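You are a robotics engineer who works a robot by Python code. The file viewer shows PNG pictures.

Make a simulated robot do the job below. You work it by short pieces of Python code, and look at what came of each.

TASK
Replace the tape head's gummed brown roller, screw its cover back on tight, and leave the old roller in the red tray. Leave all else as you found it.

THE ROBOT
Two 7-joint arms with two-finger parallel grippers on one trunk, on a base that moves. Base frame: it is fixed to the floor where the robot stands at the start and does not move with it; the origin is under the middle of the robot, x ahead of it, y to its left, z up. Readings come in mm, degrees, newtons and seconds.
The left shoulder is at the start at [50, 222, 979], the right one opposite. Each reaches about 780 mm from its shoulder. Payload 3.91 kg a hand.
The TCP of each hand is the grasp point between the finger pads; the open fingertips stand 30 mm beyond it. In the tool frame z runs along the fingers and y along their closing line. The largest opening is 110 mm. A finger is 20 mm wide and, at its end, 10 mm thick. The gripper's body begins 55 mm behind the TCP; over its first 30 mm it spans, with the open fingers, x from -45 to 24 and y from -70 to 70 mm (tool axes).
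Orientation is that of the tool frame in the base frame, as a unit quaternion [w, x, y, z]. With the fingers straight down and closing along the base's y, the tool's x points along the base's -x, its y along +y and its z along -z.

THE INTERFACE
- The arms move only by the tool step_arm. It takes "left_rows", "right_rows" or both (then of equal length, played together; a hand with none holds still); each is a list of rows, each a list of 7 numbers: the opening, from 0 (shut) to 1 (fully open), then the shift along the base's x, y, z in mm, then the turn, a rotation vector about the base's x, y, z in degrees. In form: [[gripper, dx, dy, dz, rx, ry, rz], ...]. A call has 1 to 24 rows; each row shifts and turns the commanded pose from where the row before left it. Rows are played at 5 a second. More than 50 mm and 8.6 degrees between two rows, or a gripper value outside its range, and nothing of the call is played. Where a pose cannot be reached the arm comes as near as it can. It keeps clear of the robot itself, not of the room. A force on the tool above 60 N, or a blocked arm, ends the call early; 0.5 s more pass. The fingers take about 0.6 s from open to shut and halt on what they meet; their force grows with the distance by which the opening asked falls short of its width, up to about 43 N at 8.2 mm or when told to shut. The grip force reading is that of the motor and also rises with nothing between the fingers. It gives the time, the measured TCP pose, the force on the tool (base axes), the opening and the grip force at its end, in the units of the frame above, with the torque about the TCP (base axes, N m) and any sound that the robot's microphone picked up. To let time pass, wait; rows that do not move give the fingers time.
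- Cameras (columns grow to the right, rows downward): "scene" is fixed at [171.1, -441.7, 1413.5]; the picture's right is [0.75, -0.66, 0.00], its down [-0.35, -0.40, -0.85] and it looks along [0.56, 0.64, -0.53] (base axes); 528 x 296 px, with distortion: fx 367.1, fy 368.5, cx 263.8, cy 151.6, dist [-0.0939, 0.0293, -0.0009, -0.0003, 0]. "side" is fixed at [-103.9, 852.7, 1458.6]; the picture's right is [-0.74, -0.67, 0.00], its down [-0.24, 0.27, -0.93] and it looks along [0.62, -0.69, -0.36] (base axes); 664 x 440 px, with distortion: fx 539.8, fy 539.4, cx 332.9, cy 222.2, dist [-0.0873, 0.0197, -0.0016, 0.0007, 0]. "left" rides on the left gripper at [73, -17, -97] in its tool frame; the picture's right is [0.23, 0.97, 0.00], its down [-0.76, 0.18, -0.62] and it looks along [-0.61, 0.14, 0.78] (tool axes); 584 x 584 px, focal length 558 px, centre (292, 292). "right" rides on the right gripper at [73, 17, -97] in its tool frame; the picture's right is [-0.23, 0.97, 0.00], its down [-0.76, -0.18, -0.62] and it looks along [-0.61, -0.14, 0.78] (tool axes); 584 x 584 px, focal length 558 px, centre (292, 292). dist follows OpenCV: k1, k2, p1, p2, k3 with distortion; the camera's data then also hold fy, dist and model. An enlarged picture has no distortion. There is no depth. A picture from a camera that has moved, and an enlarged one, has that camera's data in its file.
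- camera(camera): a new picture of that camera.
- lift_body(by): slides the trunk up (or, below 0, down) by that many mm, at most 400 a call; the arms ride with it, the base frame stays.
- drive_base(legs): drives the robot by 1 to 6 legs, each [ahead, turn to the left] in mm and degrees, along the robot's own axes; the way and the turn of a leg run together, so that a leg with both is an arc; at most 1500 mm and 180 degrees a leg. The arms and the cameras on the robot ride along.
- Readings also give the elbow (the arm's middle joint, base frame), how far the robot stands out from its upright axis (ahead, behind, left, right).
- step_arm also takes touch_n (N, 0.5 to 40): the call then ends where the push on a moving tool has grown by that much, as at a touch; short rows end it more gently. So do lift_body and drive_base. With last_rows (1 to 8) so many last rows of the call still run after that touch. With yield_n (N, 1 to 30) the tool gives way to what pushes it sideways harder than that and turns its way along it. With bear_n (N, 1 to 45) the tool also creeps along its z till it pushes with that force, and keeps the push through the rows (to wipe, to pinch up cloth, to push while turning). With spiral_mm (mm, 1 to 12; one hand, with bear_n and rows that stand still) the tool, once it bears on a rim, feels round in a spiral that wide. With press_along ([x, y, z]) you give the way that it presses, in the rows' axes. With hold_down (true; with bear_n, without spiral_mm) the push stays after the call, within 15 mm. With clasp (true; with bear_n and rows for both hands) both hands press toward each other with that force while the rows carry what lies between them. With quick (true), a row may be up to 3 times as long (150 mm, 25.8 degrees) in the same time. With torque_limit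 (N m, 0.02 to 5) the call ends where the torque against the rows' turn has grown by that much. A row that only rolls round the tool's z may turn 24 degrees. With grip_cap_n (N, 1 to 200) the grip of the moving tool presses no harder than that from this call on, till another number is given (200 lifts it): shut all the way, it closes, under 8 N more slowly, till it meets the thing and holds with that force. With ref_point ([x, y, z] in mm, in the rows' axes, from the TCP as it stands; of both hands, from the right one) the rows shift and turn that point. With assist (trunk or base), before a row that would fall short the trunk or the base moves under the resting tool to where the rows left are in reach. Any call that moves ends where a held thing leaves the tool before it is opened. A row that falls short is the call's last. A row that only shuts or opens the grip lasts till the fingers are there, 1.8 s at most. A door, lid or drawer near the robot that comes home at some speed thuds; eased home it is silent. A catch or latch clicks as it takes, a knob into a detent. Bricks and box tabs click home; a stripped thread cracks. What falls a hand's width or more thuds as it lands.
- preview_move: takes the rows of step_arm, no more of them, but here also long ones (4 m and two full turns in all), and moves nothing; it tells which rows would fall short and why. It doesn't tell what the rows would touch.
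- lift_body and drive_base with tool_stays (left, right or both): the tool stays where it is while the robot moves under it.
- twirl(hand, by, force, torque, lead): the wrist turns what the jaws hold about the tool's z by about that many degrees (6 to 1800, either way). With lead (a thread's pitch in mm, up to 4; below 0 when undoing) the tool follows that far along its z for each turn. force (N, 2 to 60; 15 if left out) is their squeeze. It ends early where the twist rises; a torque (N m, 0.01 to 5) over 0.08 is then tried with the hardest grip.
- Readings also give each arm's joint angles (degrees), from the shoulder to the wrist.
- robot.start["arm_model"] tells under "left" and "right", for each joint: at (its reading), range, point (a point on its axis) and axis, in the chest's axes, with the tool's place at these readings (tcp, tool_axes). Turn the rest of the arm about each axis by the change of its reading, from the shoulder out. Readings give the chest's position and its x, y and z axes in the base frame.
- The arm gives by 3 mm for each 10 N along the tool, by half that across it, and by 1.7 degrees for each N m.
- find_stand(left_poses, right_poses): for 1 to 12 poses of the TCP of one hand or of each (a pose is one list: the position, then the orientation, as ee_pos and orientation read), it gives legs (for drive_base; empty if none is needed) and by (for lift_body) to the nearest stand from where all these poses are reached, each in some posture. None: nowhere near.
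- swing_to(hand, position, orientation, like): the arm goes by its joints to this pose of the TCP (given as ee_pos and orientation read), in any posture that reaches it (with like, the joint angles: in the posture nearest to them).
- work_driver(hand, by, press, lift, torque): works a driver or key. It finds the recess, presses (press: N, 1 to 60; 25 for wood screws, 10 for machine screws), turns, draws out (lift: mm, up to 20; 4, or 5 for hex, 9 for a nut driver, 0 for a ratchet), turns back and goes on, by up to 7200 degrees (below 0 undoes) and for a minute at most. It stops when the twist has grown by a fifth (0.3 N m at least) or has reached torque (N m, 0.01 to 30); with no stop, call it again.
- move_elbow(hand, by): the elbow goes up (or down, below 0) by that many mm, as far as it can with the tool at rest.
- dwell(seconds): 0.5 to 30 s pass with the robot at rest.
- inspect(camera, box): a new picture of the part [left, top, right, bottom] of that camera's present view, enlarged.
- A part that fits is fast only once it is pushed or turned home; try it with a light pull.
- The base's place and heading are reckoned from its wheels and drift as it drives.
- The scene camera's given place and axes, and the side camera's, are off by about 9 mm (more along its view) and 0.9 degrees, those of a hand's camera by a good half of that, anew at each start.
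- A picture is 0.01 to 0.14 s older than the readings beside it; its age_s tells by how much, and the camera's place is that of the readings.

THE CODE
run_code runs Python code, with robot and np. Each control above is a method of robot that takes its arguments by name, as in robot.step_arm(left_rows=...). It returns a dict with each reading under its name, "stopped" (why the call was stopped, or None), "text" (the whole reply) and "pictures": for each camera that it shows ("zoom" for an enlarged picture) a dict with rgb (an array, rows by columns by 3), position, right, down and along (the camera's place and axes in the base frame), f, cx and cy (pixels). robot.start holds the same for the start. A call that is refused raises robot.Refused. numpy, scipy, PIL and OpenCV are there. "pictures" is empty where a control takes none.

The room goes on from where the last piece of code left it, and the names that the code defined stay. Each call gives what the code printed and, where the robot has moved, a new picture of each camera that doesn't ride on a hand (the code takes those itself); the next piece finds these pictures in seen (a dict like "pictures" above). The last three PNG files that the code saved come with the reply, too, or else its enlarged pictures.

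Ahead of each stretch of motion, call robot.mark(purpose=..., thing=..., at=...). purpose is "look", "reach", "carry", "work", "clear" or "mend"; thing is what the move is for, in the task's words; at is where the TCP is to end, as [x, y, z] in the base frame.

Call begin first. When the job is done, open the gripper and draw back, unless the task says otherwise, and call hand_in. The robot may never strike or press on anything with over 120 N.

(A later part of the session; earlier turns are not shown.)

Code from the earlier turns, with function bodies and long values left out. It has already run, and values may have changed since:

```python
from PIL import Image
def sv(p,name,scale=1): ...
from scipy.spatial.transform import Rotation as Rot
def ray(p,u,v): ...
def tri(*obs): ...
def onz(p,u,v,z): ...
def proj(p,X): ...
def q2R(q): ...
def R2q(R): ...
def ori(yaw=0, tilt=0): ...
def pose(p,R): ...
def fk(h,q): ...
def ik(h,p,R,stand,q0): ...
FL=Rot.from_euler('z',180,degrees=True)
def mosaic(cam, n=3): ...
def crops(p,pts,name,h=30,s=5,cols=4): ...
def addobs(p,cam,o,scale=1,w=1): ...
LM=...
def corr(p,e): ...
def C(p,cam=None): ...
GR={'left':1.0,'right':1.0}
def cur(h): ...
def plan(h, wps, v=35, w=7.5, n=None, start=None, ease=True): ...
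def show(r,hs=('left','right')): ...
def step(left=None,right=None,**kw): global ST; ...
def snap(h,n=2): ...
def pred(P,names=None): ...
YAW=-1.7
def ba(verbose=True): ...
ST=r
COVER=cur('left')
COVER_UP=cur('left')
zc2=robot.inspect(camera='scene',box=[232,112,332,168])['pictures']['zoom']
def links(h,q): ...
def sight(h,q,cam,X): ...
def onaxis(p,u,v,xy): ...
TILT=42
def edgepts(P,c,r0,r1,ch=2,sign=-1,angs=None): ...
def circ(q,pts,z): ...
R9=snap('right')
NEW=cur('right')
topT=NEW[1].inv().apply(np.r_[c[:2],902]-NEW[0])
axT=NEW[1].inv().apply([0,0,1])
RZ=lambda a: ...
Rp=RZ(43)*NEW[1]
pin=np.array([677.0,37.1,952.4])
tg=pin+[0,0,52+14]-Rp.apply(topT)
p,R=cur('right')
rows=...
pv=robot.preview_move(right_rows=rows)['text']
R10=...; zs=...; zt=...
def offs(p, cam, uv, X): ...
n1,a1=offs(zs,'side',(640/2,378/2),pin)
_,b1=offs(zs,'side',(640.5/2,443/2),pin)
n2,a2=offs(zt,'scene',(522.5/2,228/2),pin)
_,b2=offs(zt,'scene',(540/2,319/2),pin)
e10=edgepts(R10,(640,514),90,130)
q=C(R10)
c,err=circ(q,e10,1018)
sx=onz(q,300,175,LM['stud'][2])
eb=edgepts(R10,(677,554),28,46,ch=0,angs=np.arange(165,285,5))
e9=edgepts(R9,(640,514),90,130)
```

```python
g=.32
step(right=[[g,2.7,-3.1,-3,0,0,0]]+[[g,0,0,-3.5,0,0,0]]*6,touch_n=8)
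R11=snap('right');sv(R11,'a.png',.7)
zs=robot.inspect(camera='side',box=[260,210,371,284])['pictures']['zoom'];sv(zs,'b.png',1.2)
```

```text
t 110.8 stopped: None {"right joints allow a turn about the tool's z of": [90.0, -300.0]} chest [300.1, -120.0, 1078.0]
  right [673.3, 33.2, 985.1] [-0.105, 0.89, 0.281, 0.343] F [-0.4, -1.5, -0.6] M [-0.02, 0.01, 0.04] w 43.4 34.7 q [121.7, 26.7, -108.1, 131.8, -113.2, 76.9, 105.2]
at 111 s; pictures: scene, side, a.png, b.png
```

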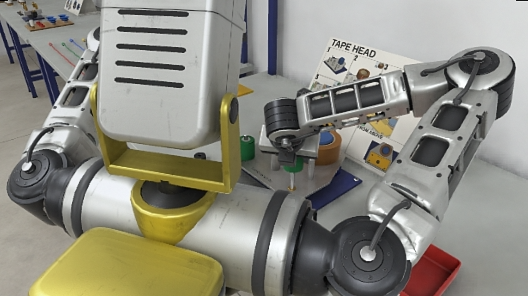

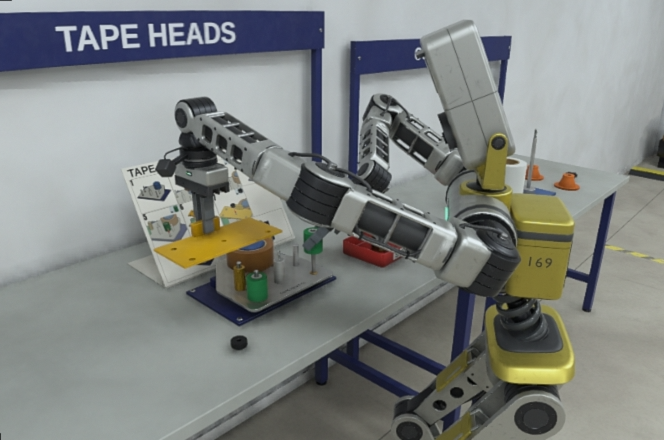

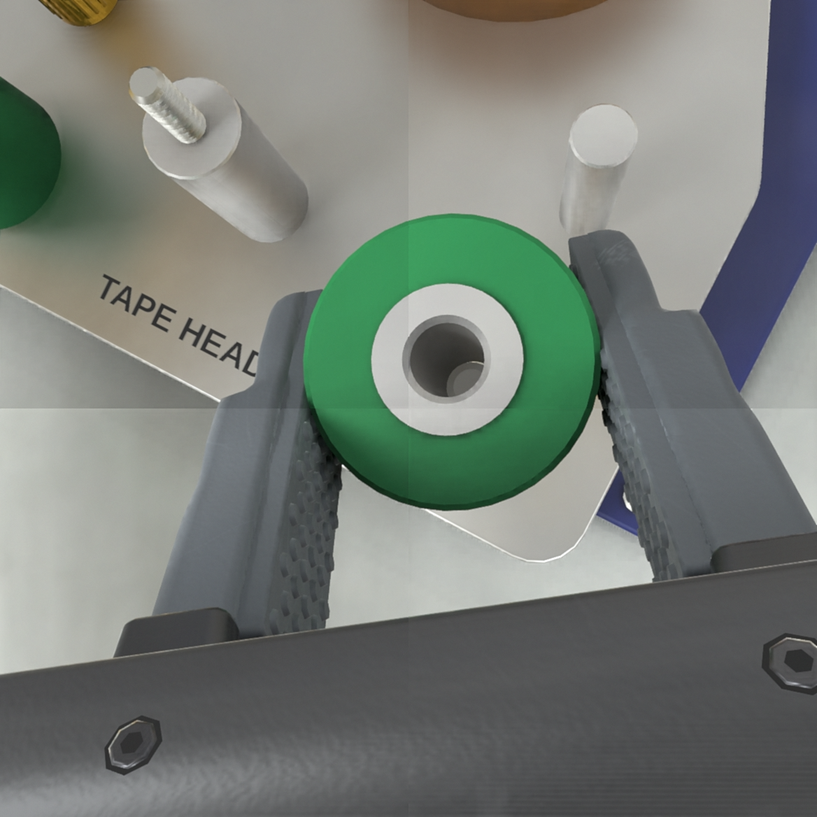

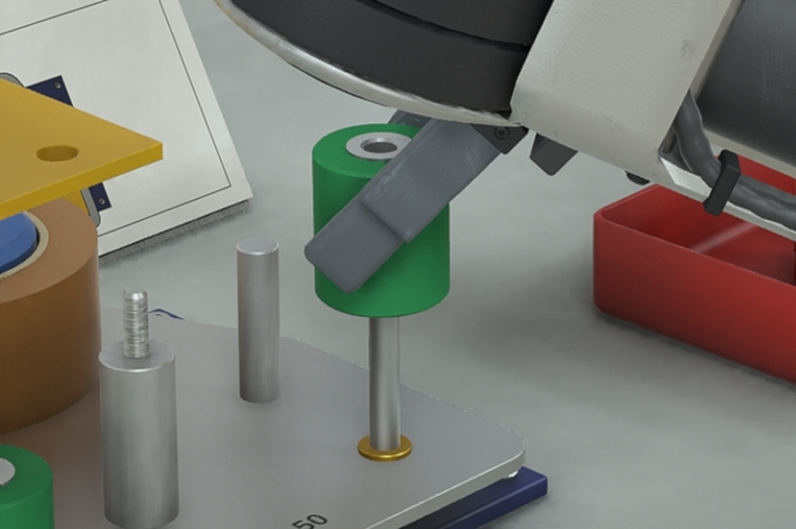

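```python
step(right=[[g,0,0,-5,0,0,0]]*9+[[g,0,0,-2,0,0,0]]*8,touch_n=7)
R12=snap('right');sv(R12,'a.png',.7)
zs=robot.inspect(camera='side',box=[218,215,329,289])['pictures']['zoom'];sv(zs,'b.png',1.5)
```

```text
t 113.6 stopped: stopped in row 12 (right hand): the force on the tool changed by as much as was asked; the commanded pose now lies on the row's line, as far along as the tool got {"right joints allow a turn about the tool's z of": [100.0, -320.0], 'stopped in row 12 (right hand)': "the force on the tool changed by as much as was asked; the commanded pose now lies on the row's line, as far along as the tool got"} chest [300.0, -120.1, 1077.7]
  right [673.4, 32.7, 937.5] [-0.106, 0.89, 0.282, 0.343] F [0.4, -0.2, -2.4] M [0.03, -0.01, 0.0] w 43.4 35.5 q [116.0, 24.6, -113.3, 132.8, -122.7, 76.6, 110.9]
at 114 s; pictures: scene, side, a.png, b.png
```

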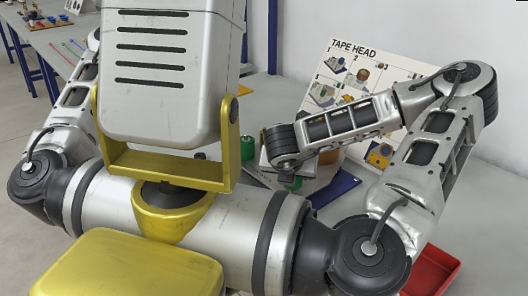

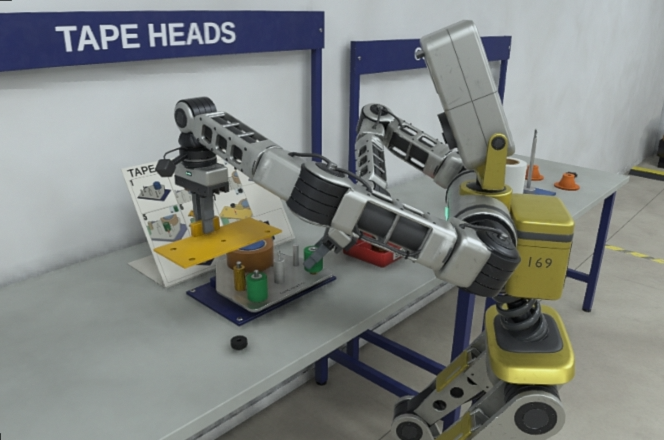

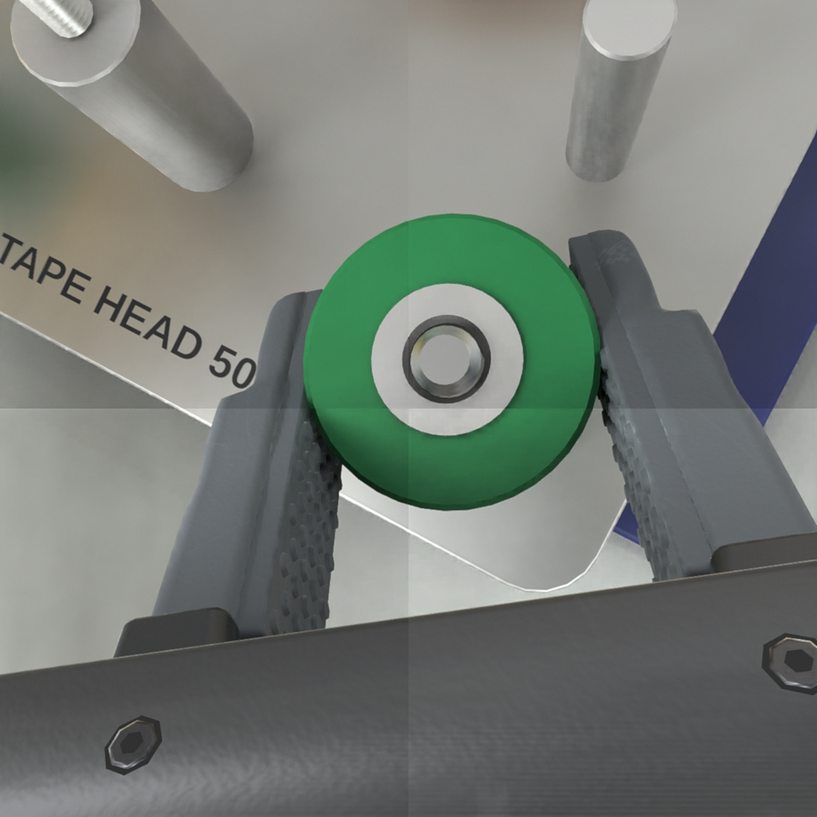

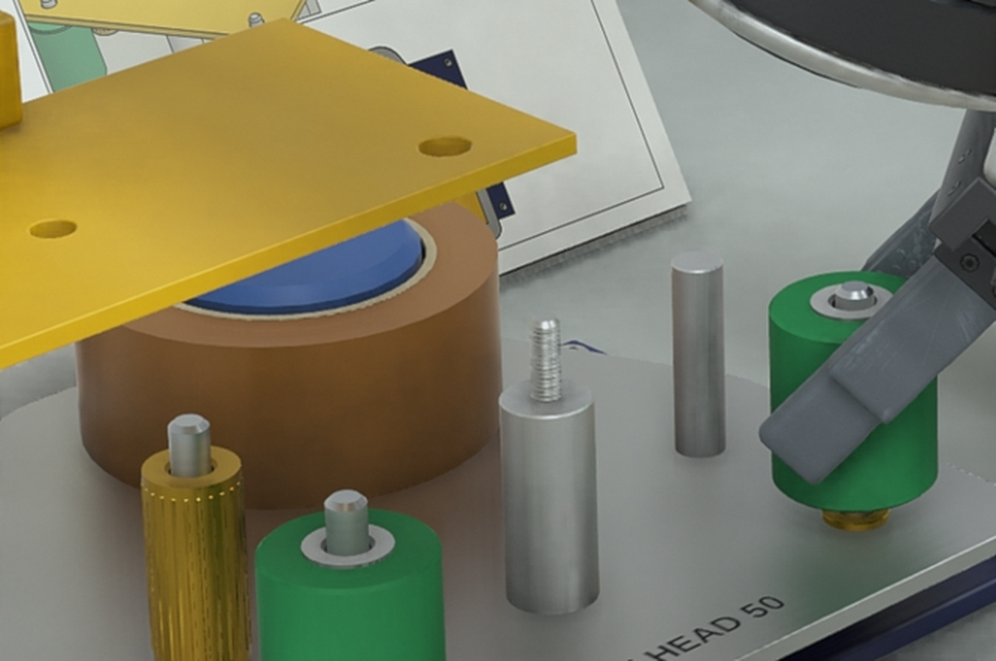

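```python
step(right=[[g,0,0,-2,0,0,0]]*6,touch_n=12)
zs=robot.inspect(camera='side',box=[218,215,329,289])['pictures']['zoom'];sv(zs,'b.png',1.5)
```

```text
t 115.2 stopped: None {"right joints allow a turn about the tool's z of": [100.0, -320.0]} chest [299.5, -120.0, 1079.7]
  right [672.2, 32.9, 929.1] [-0.106, 0.889, 0.281, 0.345] F [-0.7, -5.2, 8.3] M [-0.06, -0.02, 0.0] w 43.4 35.4 q [114.6, 24.0, -114.1, 132.6, -124.8, 77.0, 112.0]
at 115 s; pictures: scene, side, b.png
```

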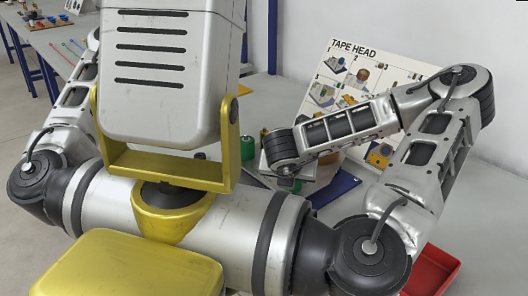

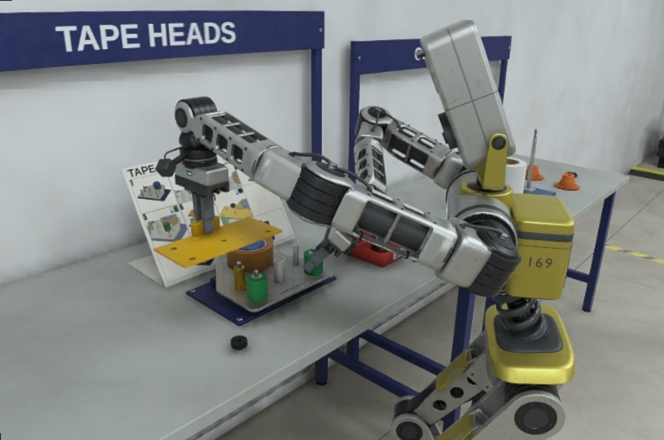

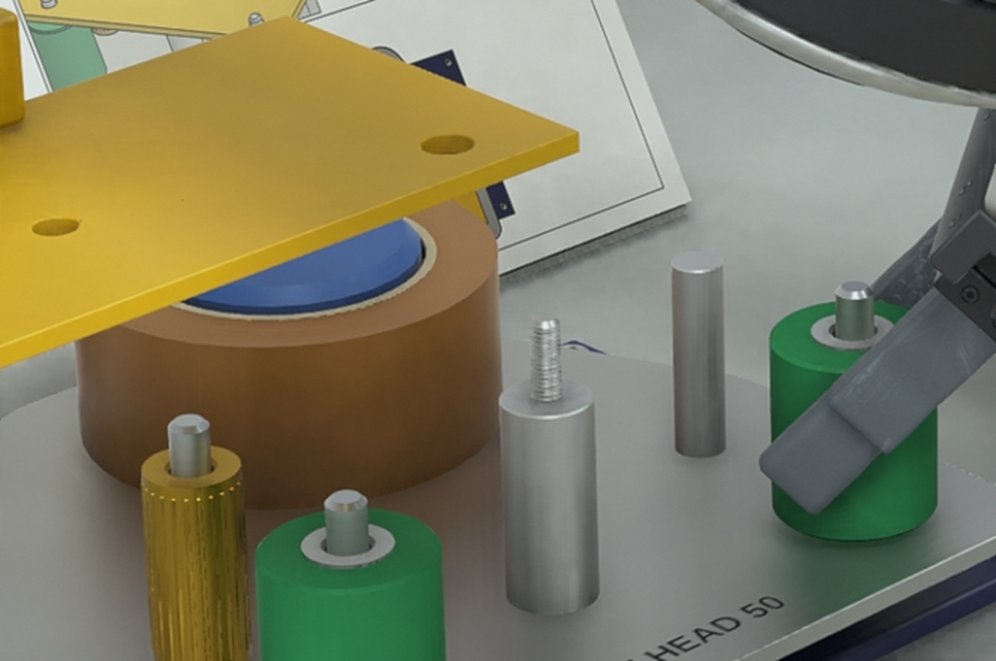

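```python
p,R=cur('right');GR['right']=.54
rr=plan('right',[(p+R.apply([0,0,-20])+[0,0,45],None,None),([675,-40,1050],ori(33,33)*FL,.7),([730,-200,1110],ori(20,12)*FL,1)],n=9)+[[1,0,0,0,0,0,0]]*4
lr=[[0,0,0,0,0,0,0]]*3+plan('left',[([755,135,1030],COVER_UP[1],None),(COVER_UP[0]+[0,0,8],None,None)],n=9)+[[0,0,0,-8,0,0,0]]
pv=robot.preview_move(left_rows=lr,right_rows=rr)['text'];print(pv)
if pv.startswith('every'):
    robot.mark(purpose='clear',thing="new green roller",at=[730,-200,1110])
    step(right=[[.54,0,0,0,0,0,0]])
    robot.mark(purpose='carry',thing="tape head's cover",at=[760.5,119.6,980.7])
    step(lr,rr)
    print(COVER[0],COVER_UP[0],R2q(COVER_UP[1]))
    L12=snap('left');sv(L12,'a.png',.7)
    zd1=robot.inspect(camera='side',box=[218,215,329,289])['pictures']['zoom'];sv(zd1,'b.png',1.5)
    zd2=robot.inspect(camera='scene',box=[232,112,332,168])['pictures']['zoom']
    Image.fromarray(np.vstack([zc2['rgb'],zd2['rgb']])).resize((1056,1184),Image.LANCZOS).save('c.png')
```

```text
every row is in reach
t 116.7 stopped: None {'left_mean force': [-0.5, -0.18, -3.22], 'right_mean force': [-0.13, -0.48, 0.13], "right joints allow a turn about the tool's z of": [100.0, -320.0]} chest [299.9, -119.8, 1078.7]
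  right [672.3, 33.1, 929.0] [-0.107, 0.889, 0.281, 0.344] F [0.6, -0.6, -1.0] M [0.01, -0.03, 0.0] w 59.1 0.0 q [114.6, 24.2, -114.0, 132.8, -124.7, 76.9, 111.8]
t 119.6 stopped: None {"left joints allow a turn about the tool's z of": [280.0, -60.0], "right joints allow a turn about the tool's z of": [110.0, -240.0]} chest [298.8, -120.2, 1078.5]
  left [760.3, 121.3, 1006.9] [0.001, 0.717, 0.697, 0.001] F [-0.7, 0.7, -4.6] M [-0.01, -0.18, -0.01] w 11.7 43.1 q [107.3, -1.4, -96.1, 52.5, -72.4, 95.4, 111.8]
  right [730.5, -199.8, 1106.7] [-0.02, 0.98, 0.174, 0.098] F [0.3, -0.1, 0.4] M [-0.01, -0.02, -0.02] w 109.6 0.1 q [137.6, 68.3, -97.1, 119.2, -66.0, 107.8, 63.6]
[759.8 119.3 980.7] [ 760.5  119.8 1008. ] [0.0, 0.7170365697976133, 0.6970355497195767, 0.0]
at 120 s; pictures: scene, side, a.png, b.png, c.png
```

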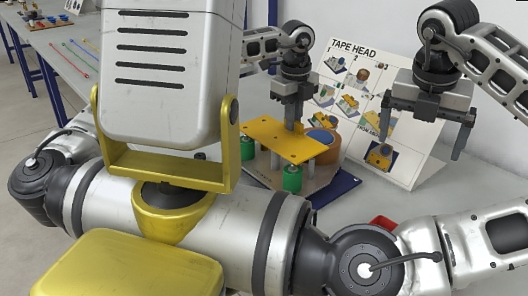

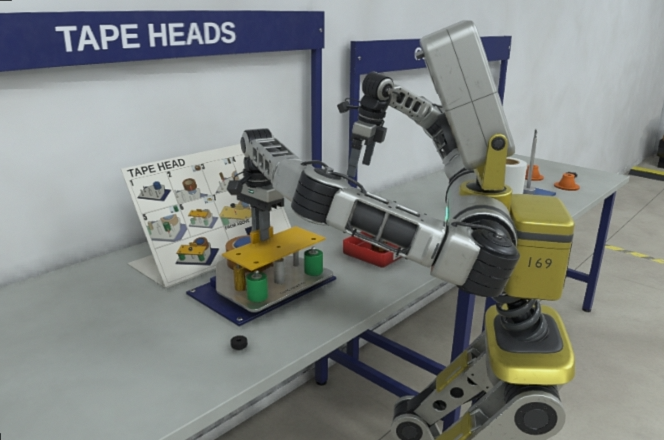

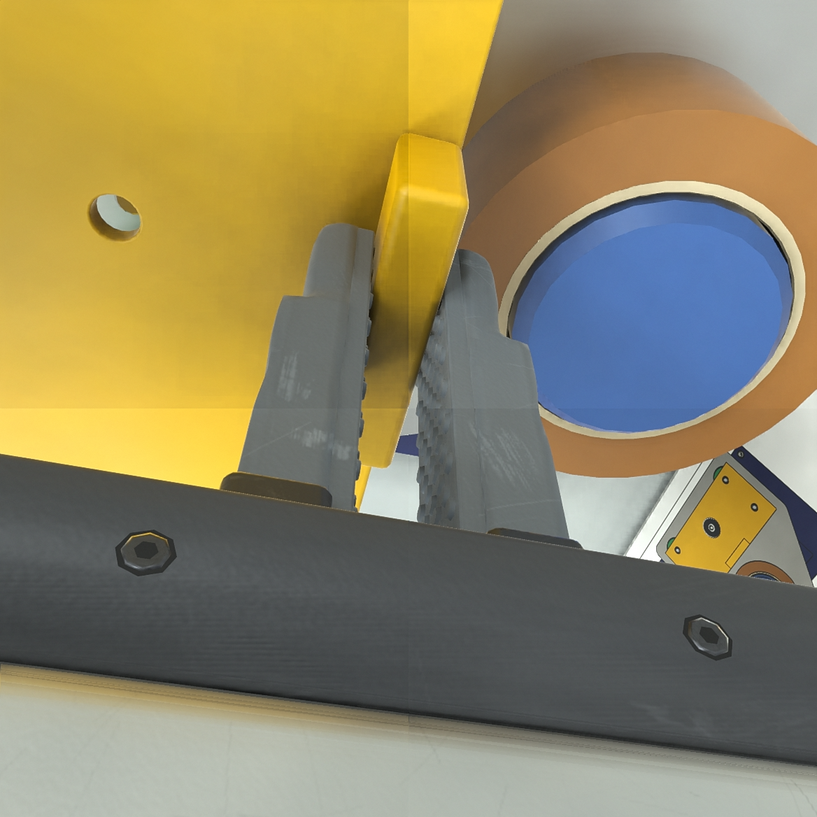

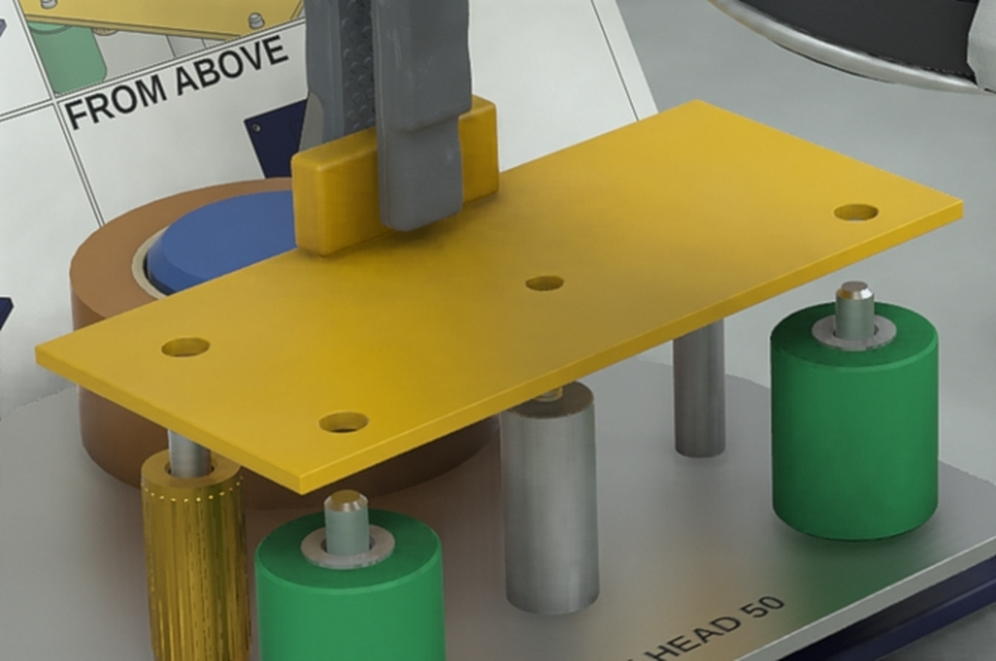

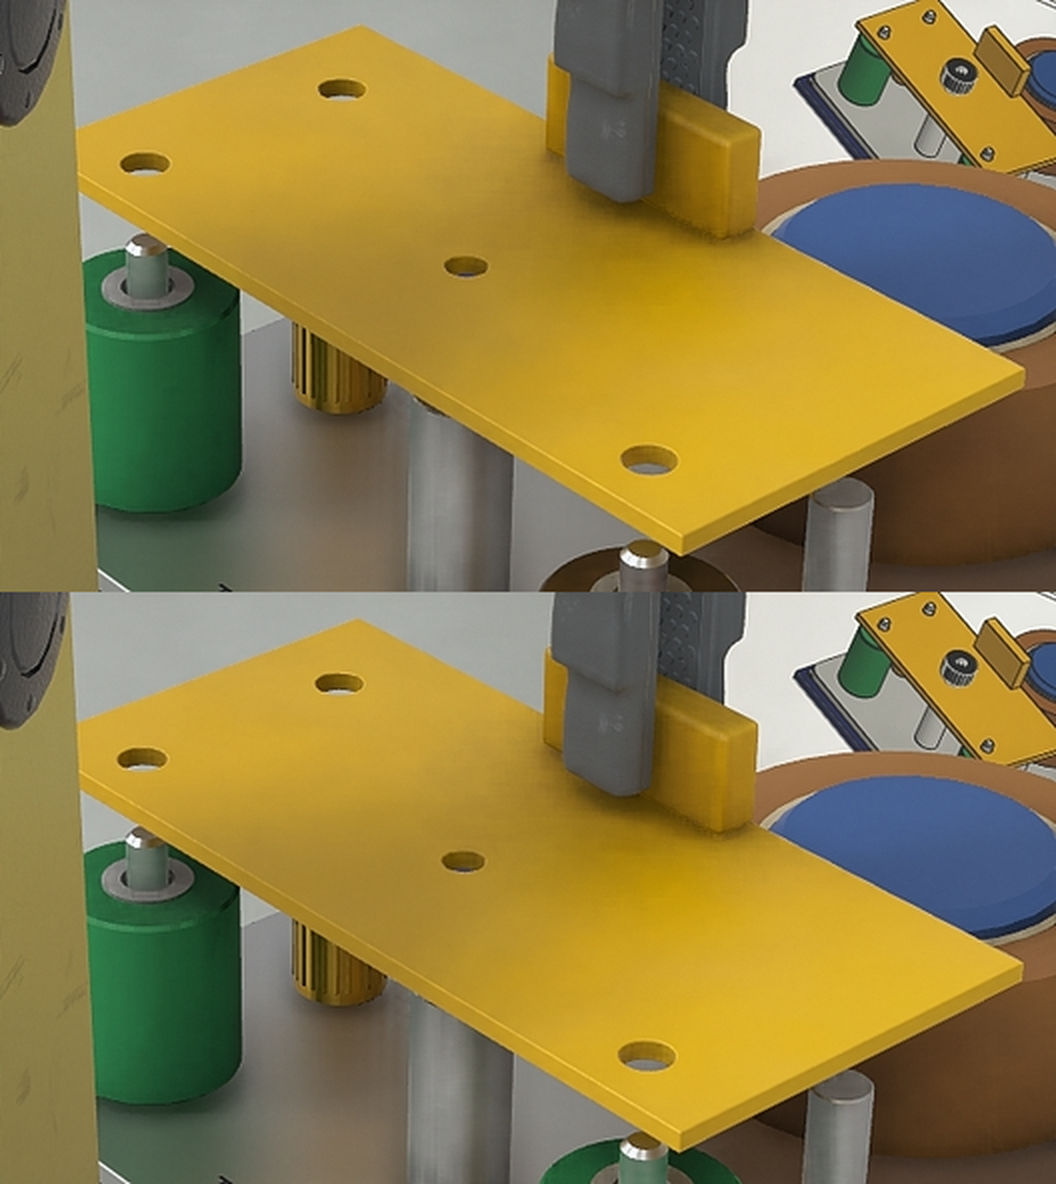

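```python
for n,a,b in [('pinG',(343,422),(142,759)),('pinY',(185,347),(338,683)),('stud',(544.5,283),(463,861)),('pinB',(856,212),(647,1056))]:
    X,e=tri((C(zd1,'side'),a[0]/1.5,a[1]/1.5),(C(zd2,'scene'),b[0]/2,(b[1]-592)/2));print(n,X-LM[n],X[2].round(1),e)
print(tri((C(zd1,'side'),346/1.5,496/1.5),(C(zd2,'scene'),146/2,240/2))[0]-LM['pinG'],tri((C(zd1,'side'),854/1.5,286/1.5),(C(zd2,'scene'),645/2,549/2))[0]-LM['pinB'])
```

```text
pinG [-0.87  0.35 19.75] 972.1 [0.19 0.19]
pinY [-0.6   0.27 19.96] 972.3 [0.14 0.14]
stud [-0.78  0.06  9.35] 972.9 [0.1 0.1]
pinB [-0.68 -0.14 21.11] 973.5 [0.07 0.07]
[-0.45  0.16  0.33] [ 0.1  -0.12  0.04]
at 120 s; pictures: none, as the robot has not moved
```

```python
step(left=[[0,.6,0,-2,0,0,0]]+[[0,0,0,-2.5,0,0,0]]*8+[[0,0,0,-1.5,0,0,0]]*4,touch_n=9)
zd1=robot.inspect(camera='side',box=[218,225,329,299])['pictures']['zoom'];sv(zd1,'b.png',1.5)
```

```text
t 122.4 stopped: None {"left joints allow a turn about the tool's z of": [280.0, -60.0]} chest [298.8, -120.2, 1078.5]
  left [760.6, 120.6, 979.9] [-0.001, 0.717, 0.697, 0.001] F [0.2, 0.0, -2.7] M [0.0, -0.09, 0.01] w 11.7 43.0 q [104.9, -0.8, -97.2, 54.4, -73.7, 92.7, 112.7]
at 122 s; pictures: scene, side, b.png
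```

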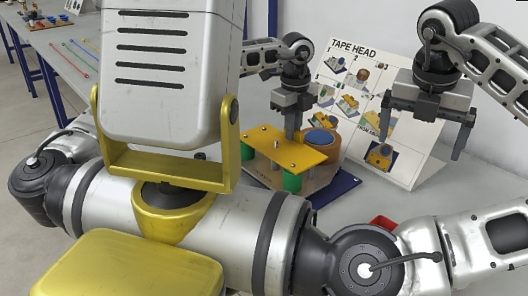

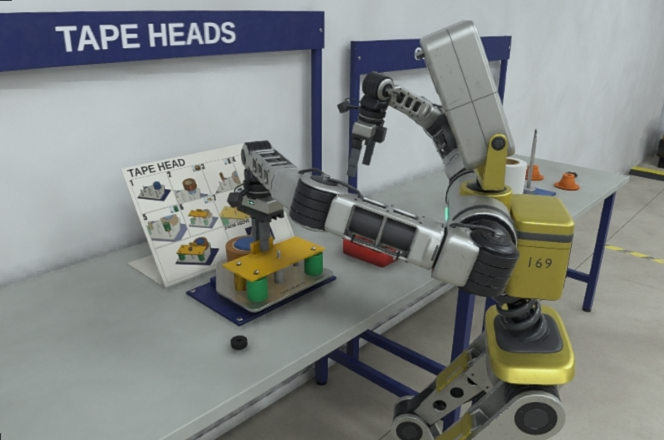

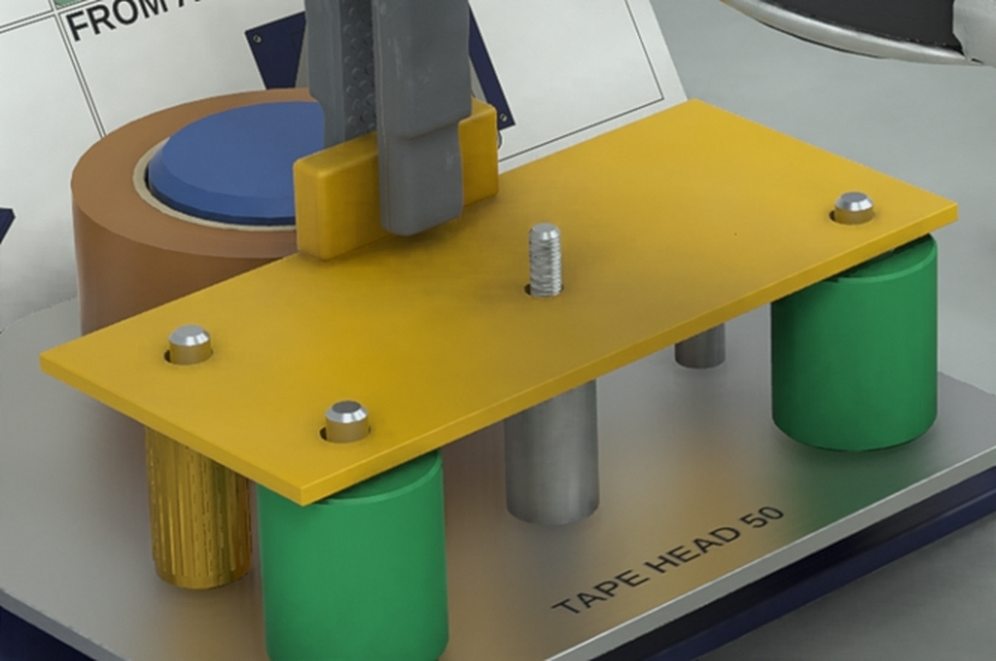

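```python
step(left=[[0,-.3,-.3,-1,0,0,0],[.3,0,0,0,0,0,0]])
robot.mark(purpose='reach',thing="cover's thumb nut",at=[610.8,318.6,884])
p,R=cur('left')
step(left=plan('left',[(p+[0,0,35],None,None),([735,155,1028],None,None),([630,295,1005],ori(-90+YAW),.46),([610.8,319,945],None,None),([610.8,319,908],None,None)]))
L13=snap('left');sv(L13,'a.png')
```

```text
t 123.2 stopped: None {"left joints allow a turn about the tool's z of": [280.0, -60.0]} chest [298.6, -120.3, 1078.5]
  left [759.5, 121.0, 979.3] [-0.001, 0.718, 0.696, 0.001] F [0.4, -0.9, 0.5] M [0.04, 0.01, -0.02] w 32.4 0.1 q [104.8, -0.5, -97.3, 55.2, -73.7, 92.5, 113.1]
t 126.0 stopped: None {"left joints allow a turn about the tool's z of": [270.0, -70.0]} chest [298.6, -120.3, 1078.7]
  left [610.3, 319.1, 907.5] [-0.001, 0.717, 0.697, 0.0] F [0.7, 0.3, -0.4] M [0.01, -0.03, -0.01] w 49.1 0.1 q [101.2, 43.6, -102.3, 90.4, -82.1, 85.6, 103.7]
at 126 s; pictures: scene, side, a.png
```

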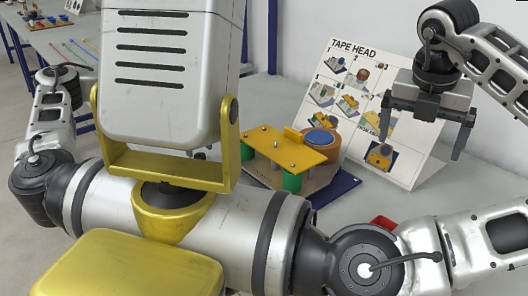

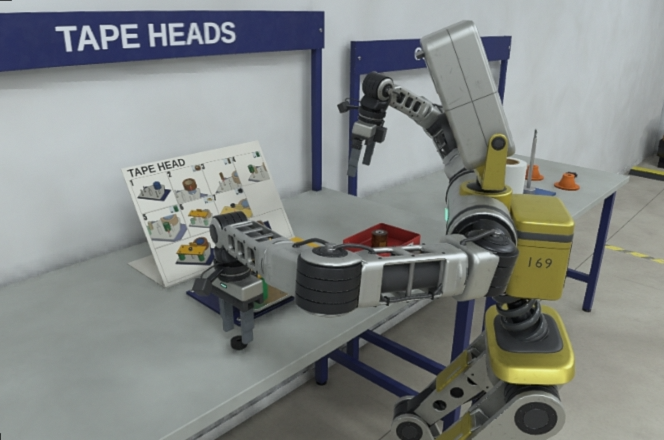

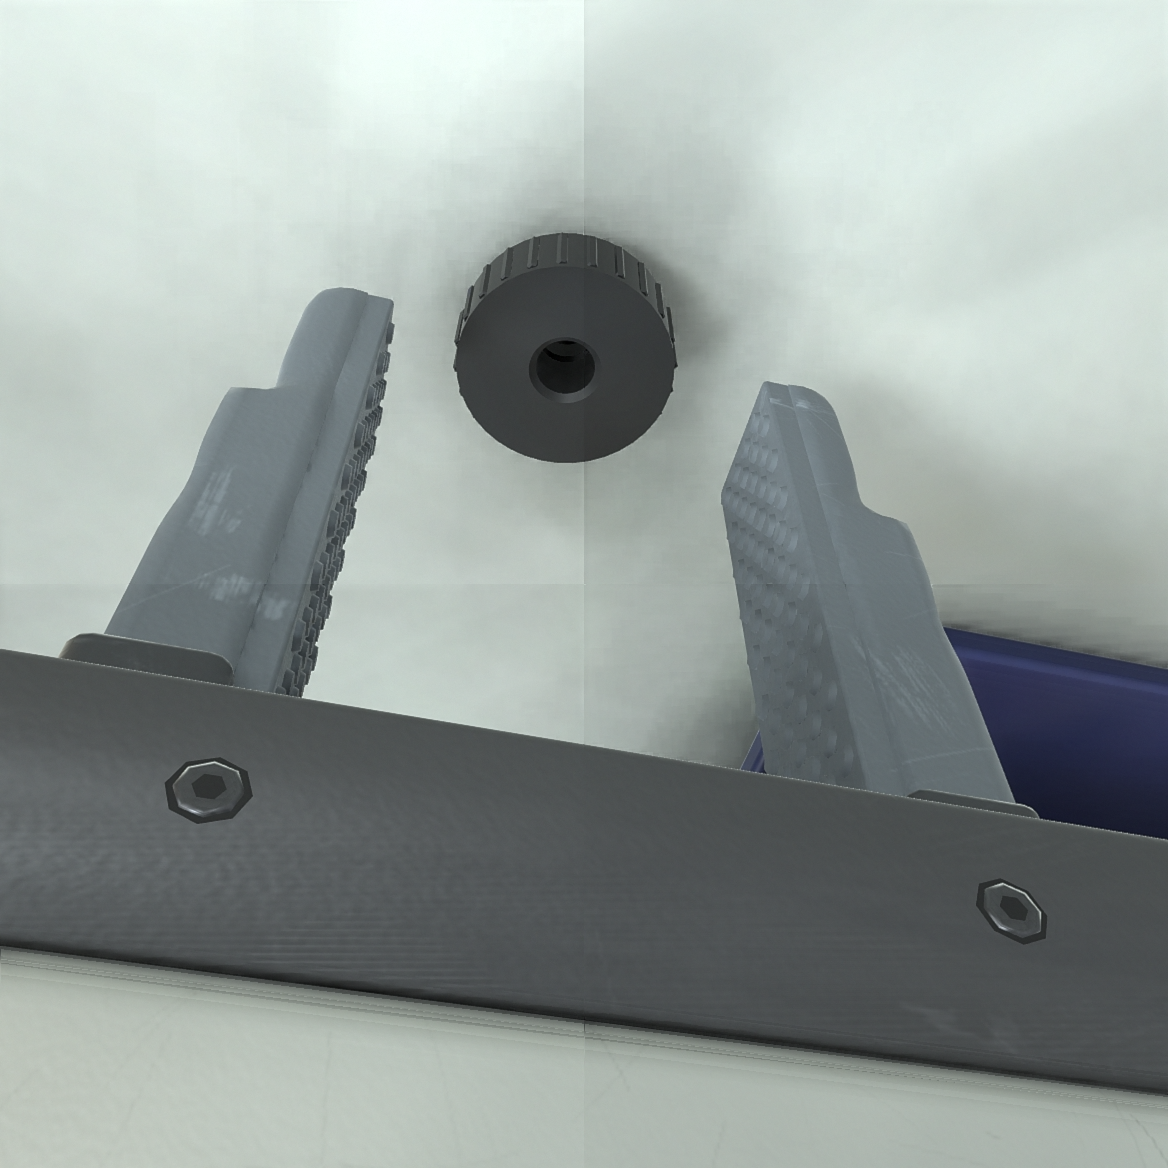

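```python
c=onz(C(L13),565,370,869);print(c)
assert np.linalg.norm(c[:2]-[610.5,319])<2.5
step(left=plan('left',[([c[0],c[1],885],ori(-90+YAW),.4)],v=12,ease=False)+[[.245,0,0,0,0,0,0]])
L14=snap('left')
if 29<ST['left_gripper_width']<33:
    robot.mark(purpose='carry',thing="cover's thumb nut",at=[704.8,120.7,985])
    p,R=cur('left')
    step(left=plan('left',[(p+[0,0,60],None,None),([630,285,1005],None,None),([695,135,1020],ori(-90+YAW),None),([704.8,120.7,1006],None,None)]))
    L15=snap('left');sv(L15,'a.png',.7)
    ze1=robot.inspect(camera='side',box=[218,215,329,289])['pictures']['zoom'];sv(ze1,'b.png',2)
    ze2=robot.inspect(camera='scene',box=[232,112,320,162])['pictures']['zoom'];sv(ze2,'c.png',2)
```

```text
[609.62 318.86 869.  ]
t 127.7 stopped: None {"left joints allow a turn about the tool's z of": [270.0, -70.0]} chest [298.6, -120.3, 1078.7]
  left [610.6, 318.4, 885.9] [0.003, 0.716, 0.698, 0.0] F [-0.1, -0.2, 0.7] M [0.01, 0.02, -0.01] w 30.9 21.5 q [98.7, 43.9, -102.8, 90.7, -83.6, 82.8, 103.8]
t 130.5 stopped: None {"left joints allow a turn about the tool's z of": [290.0, -50.0]} chest [300.4, -120.7, 1078.5]
  left [705.8, 121.7, 1007.1] [0.0, 0.719, 0.695, 0.0] F [-0.1, 0.1, 0.3] M [-0.02, -0.02, 0.0] w 30.9 21.2 q [109.0, 10.1, -95.0, 74.7, -71.6, 93.5, 122.1]
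at 130 s; pictures: scene, side, a.png, b.png, c.png
```

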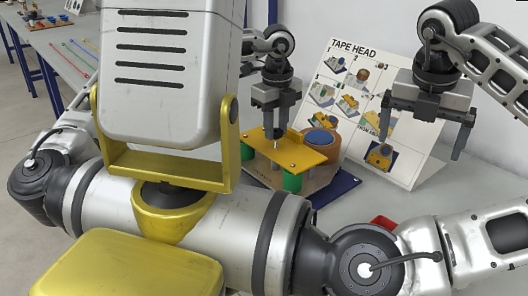

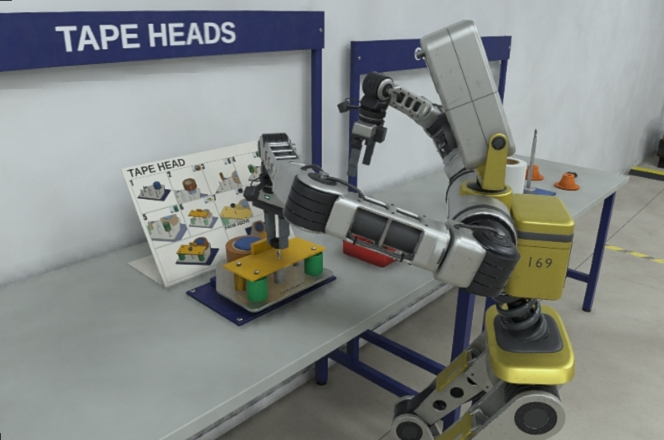

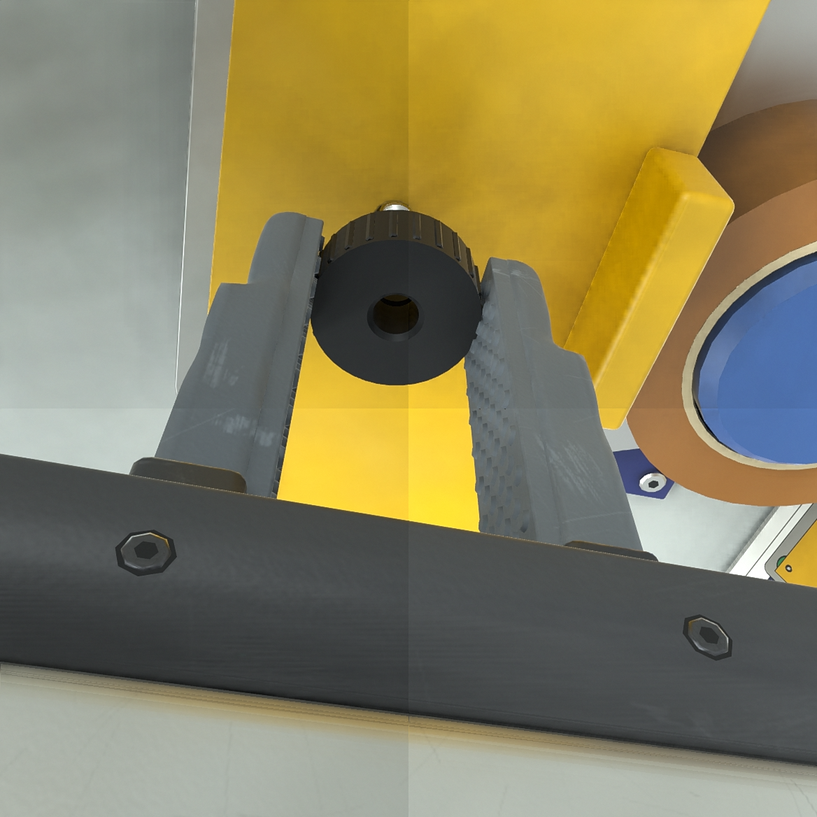

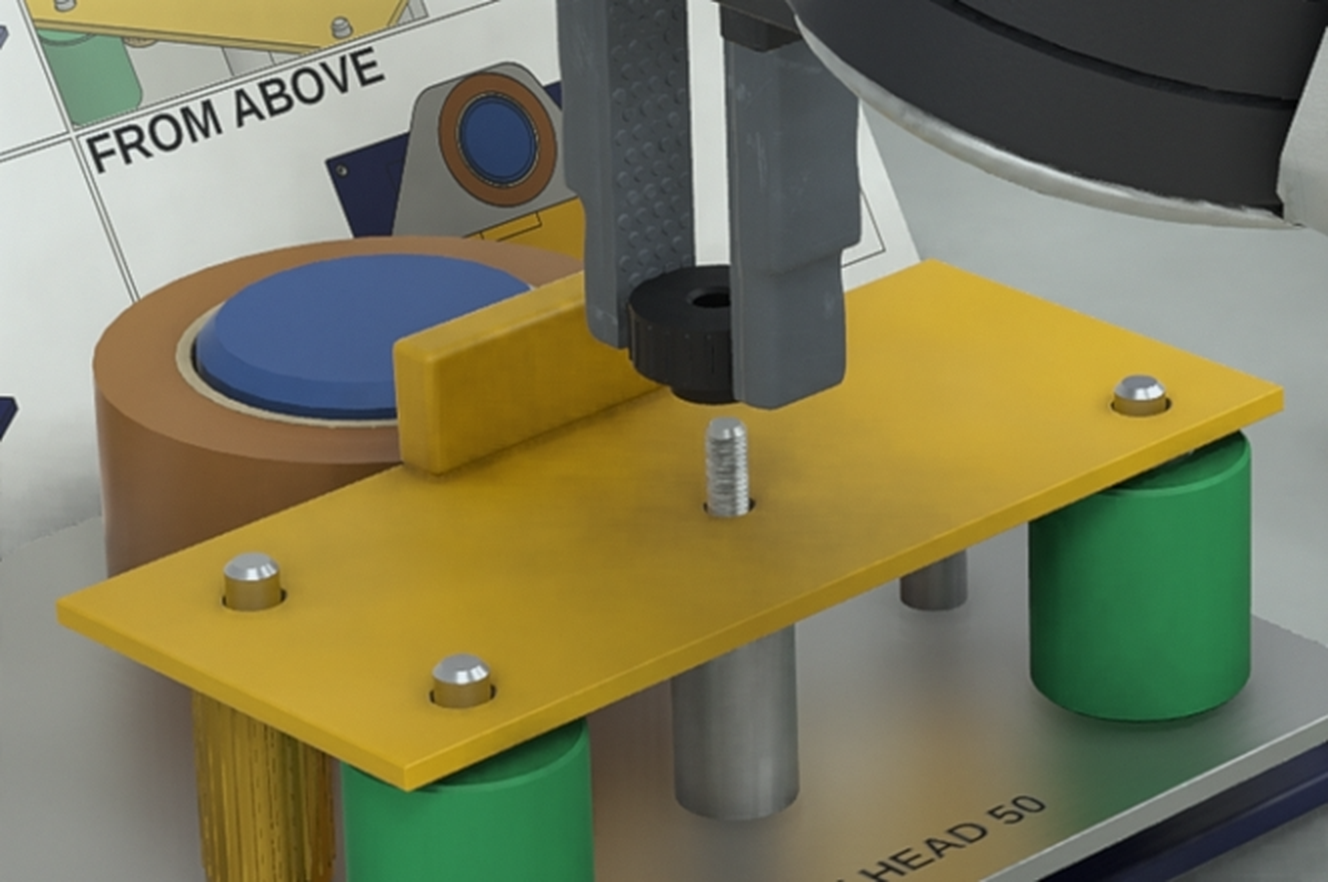

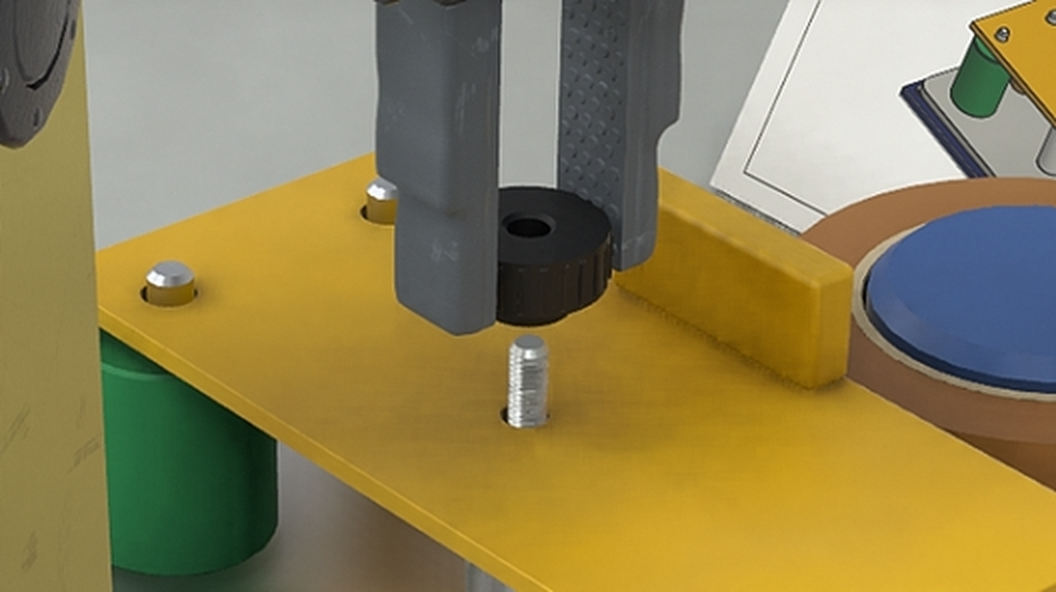

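```python
Xn,e=tri((C(ze1,'side'),714/2,298/2),(C(ze2,'scene'),528/2,225/2));Xs,e2=tri((C(ze1,'side'),726/2,424/2),(C(ze2,'scene'),529.5/2,343/2))
d=Xs-Xn;print(Xn,Xs,e,e2,d)
assert np.linalg.norm(d[:2])<4
g=.245
step(left=[[g,float(d[0]),float(d[1]),-2,0,0,0]]+[[g,0,0,-2,0,0,0]]*8+[[g,0,0,-1.2,0,0,0]]*8,touch_n=5)
L16=snap('left');sv(L16,'a.png',.7)
ze1=robot.inspect(camera='side',box=[218,225,329,299])['pictures']['zoom'];sv(ze1,'b.png',2)
ze2=robot.inspect(camera='scene',box=[232,117,332,173])['pictures']['zoom'];sv(ze2,'c.png',2)
```

```text
[705.21 121.96 989.01] [704.77 120.43 963.19] [0.12 0.12] [0.01 0.01] [ -0.44  -1.53 -25.82]
t 133.4 stopped: stopped in row 12 (left hand): the force on the tool changed by as much as was asked; the commanded pose now lies on the row's line, as far along as the tool got {"left joints allow a turn about the tool's z of": [290.0, -50.0], 'stopped in row 12 (left hand)': "the force on the tool changed by as much as was asked; the commanded pose now lies on the row's line, as far along as the tool got"} chest [300.2, -120.6, 1078.4]
  left [704.8, 120.4, 986.1] [-0.002, 0.719, 0.695, 0.002] F [-2.9, 1.5, 0.8] M [0.12, -0.12, 0.04] w 30.9 20.8 q [107.3, 10.3, -96.1, 76.3, -73.0, 91.5, 123.1]
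at 133 s; pictures: scene, side, a.png, b.png, c.png
```

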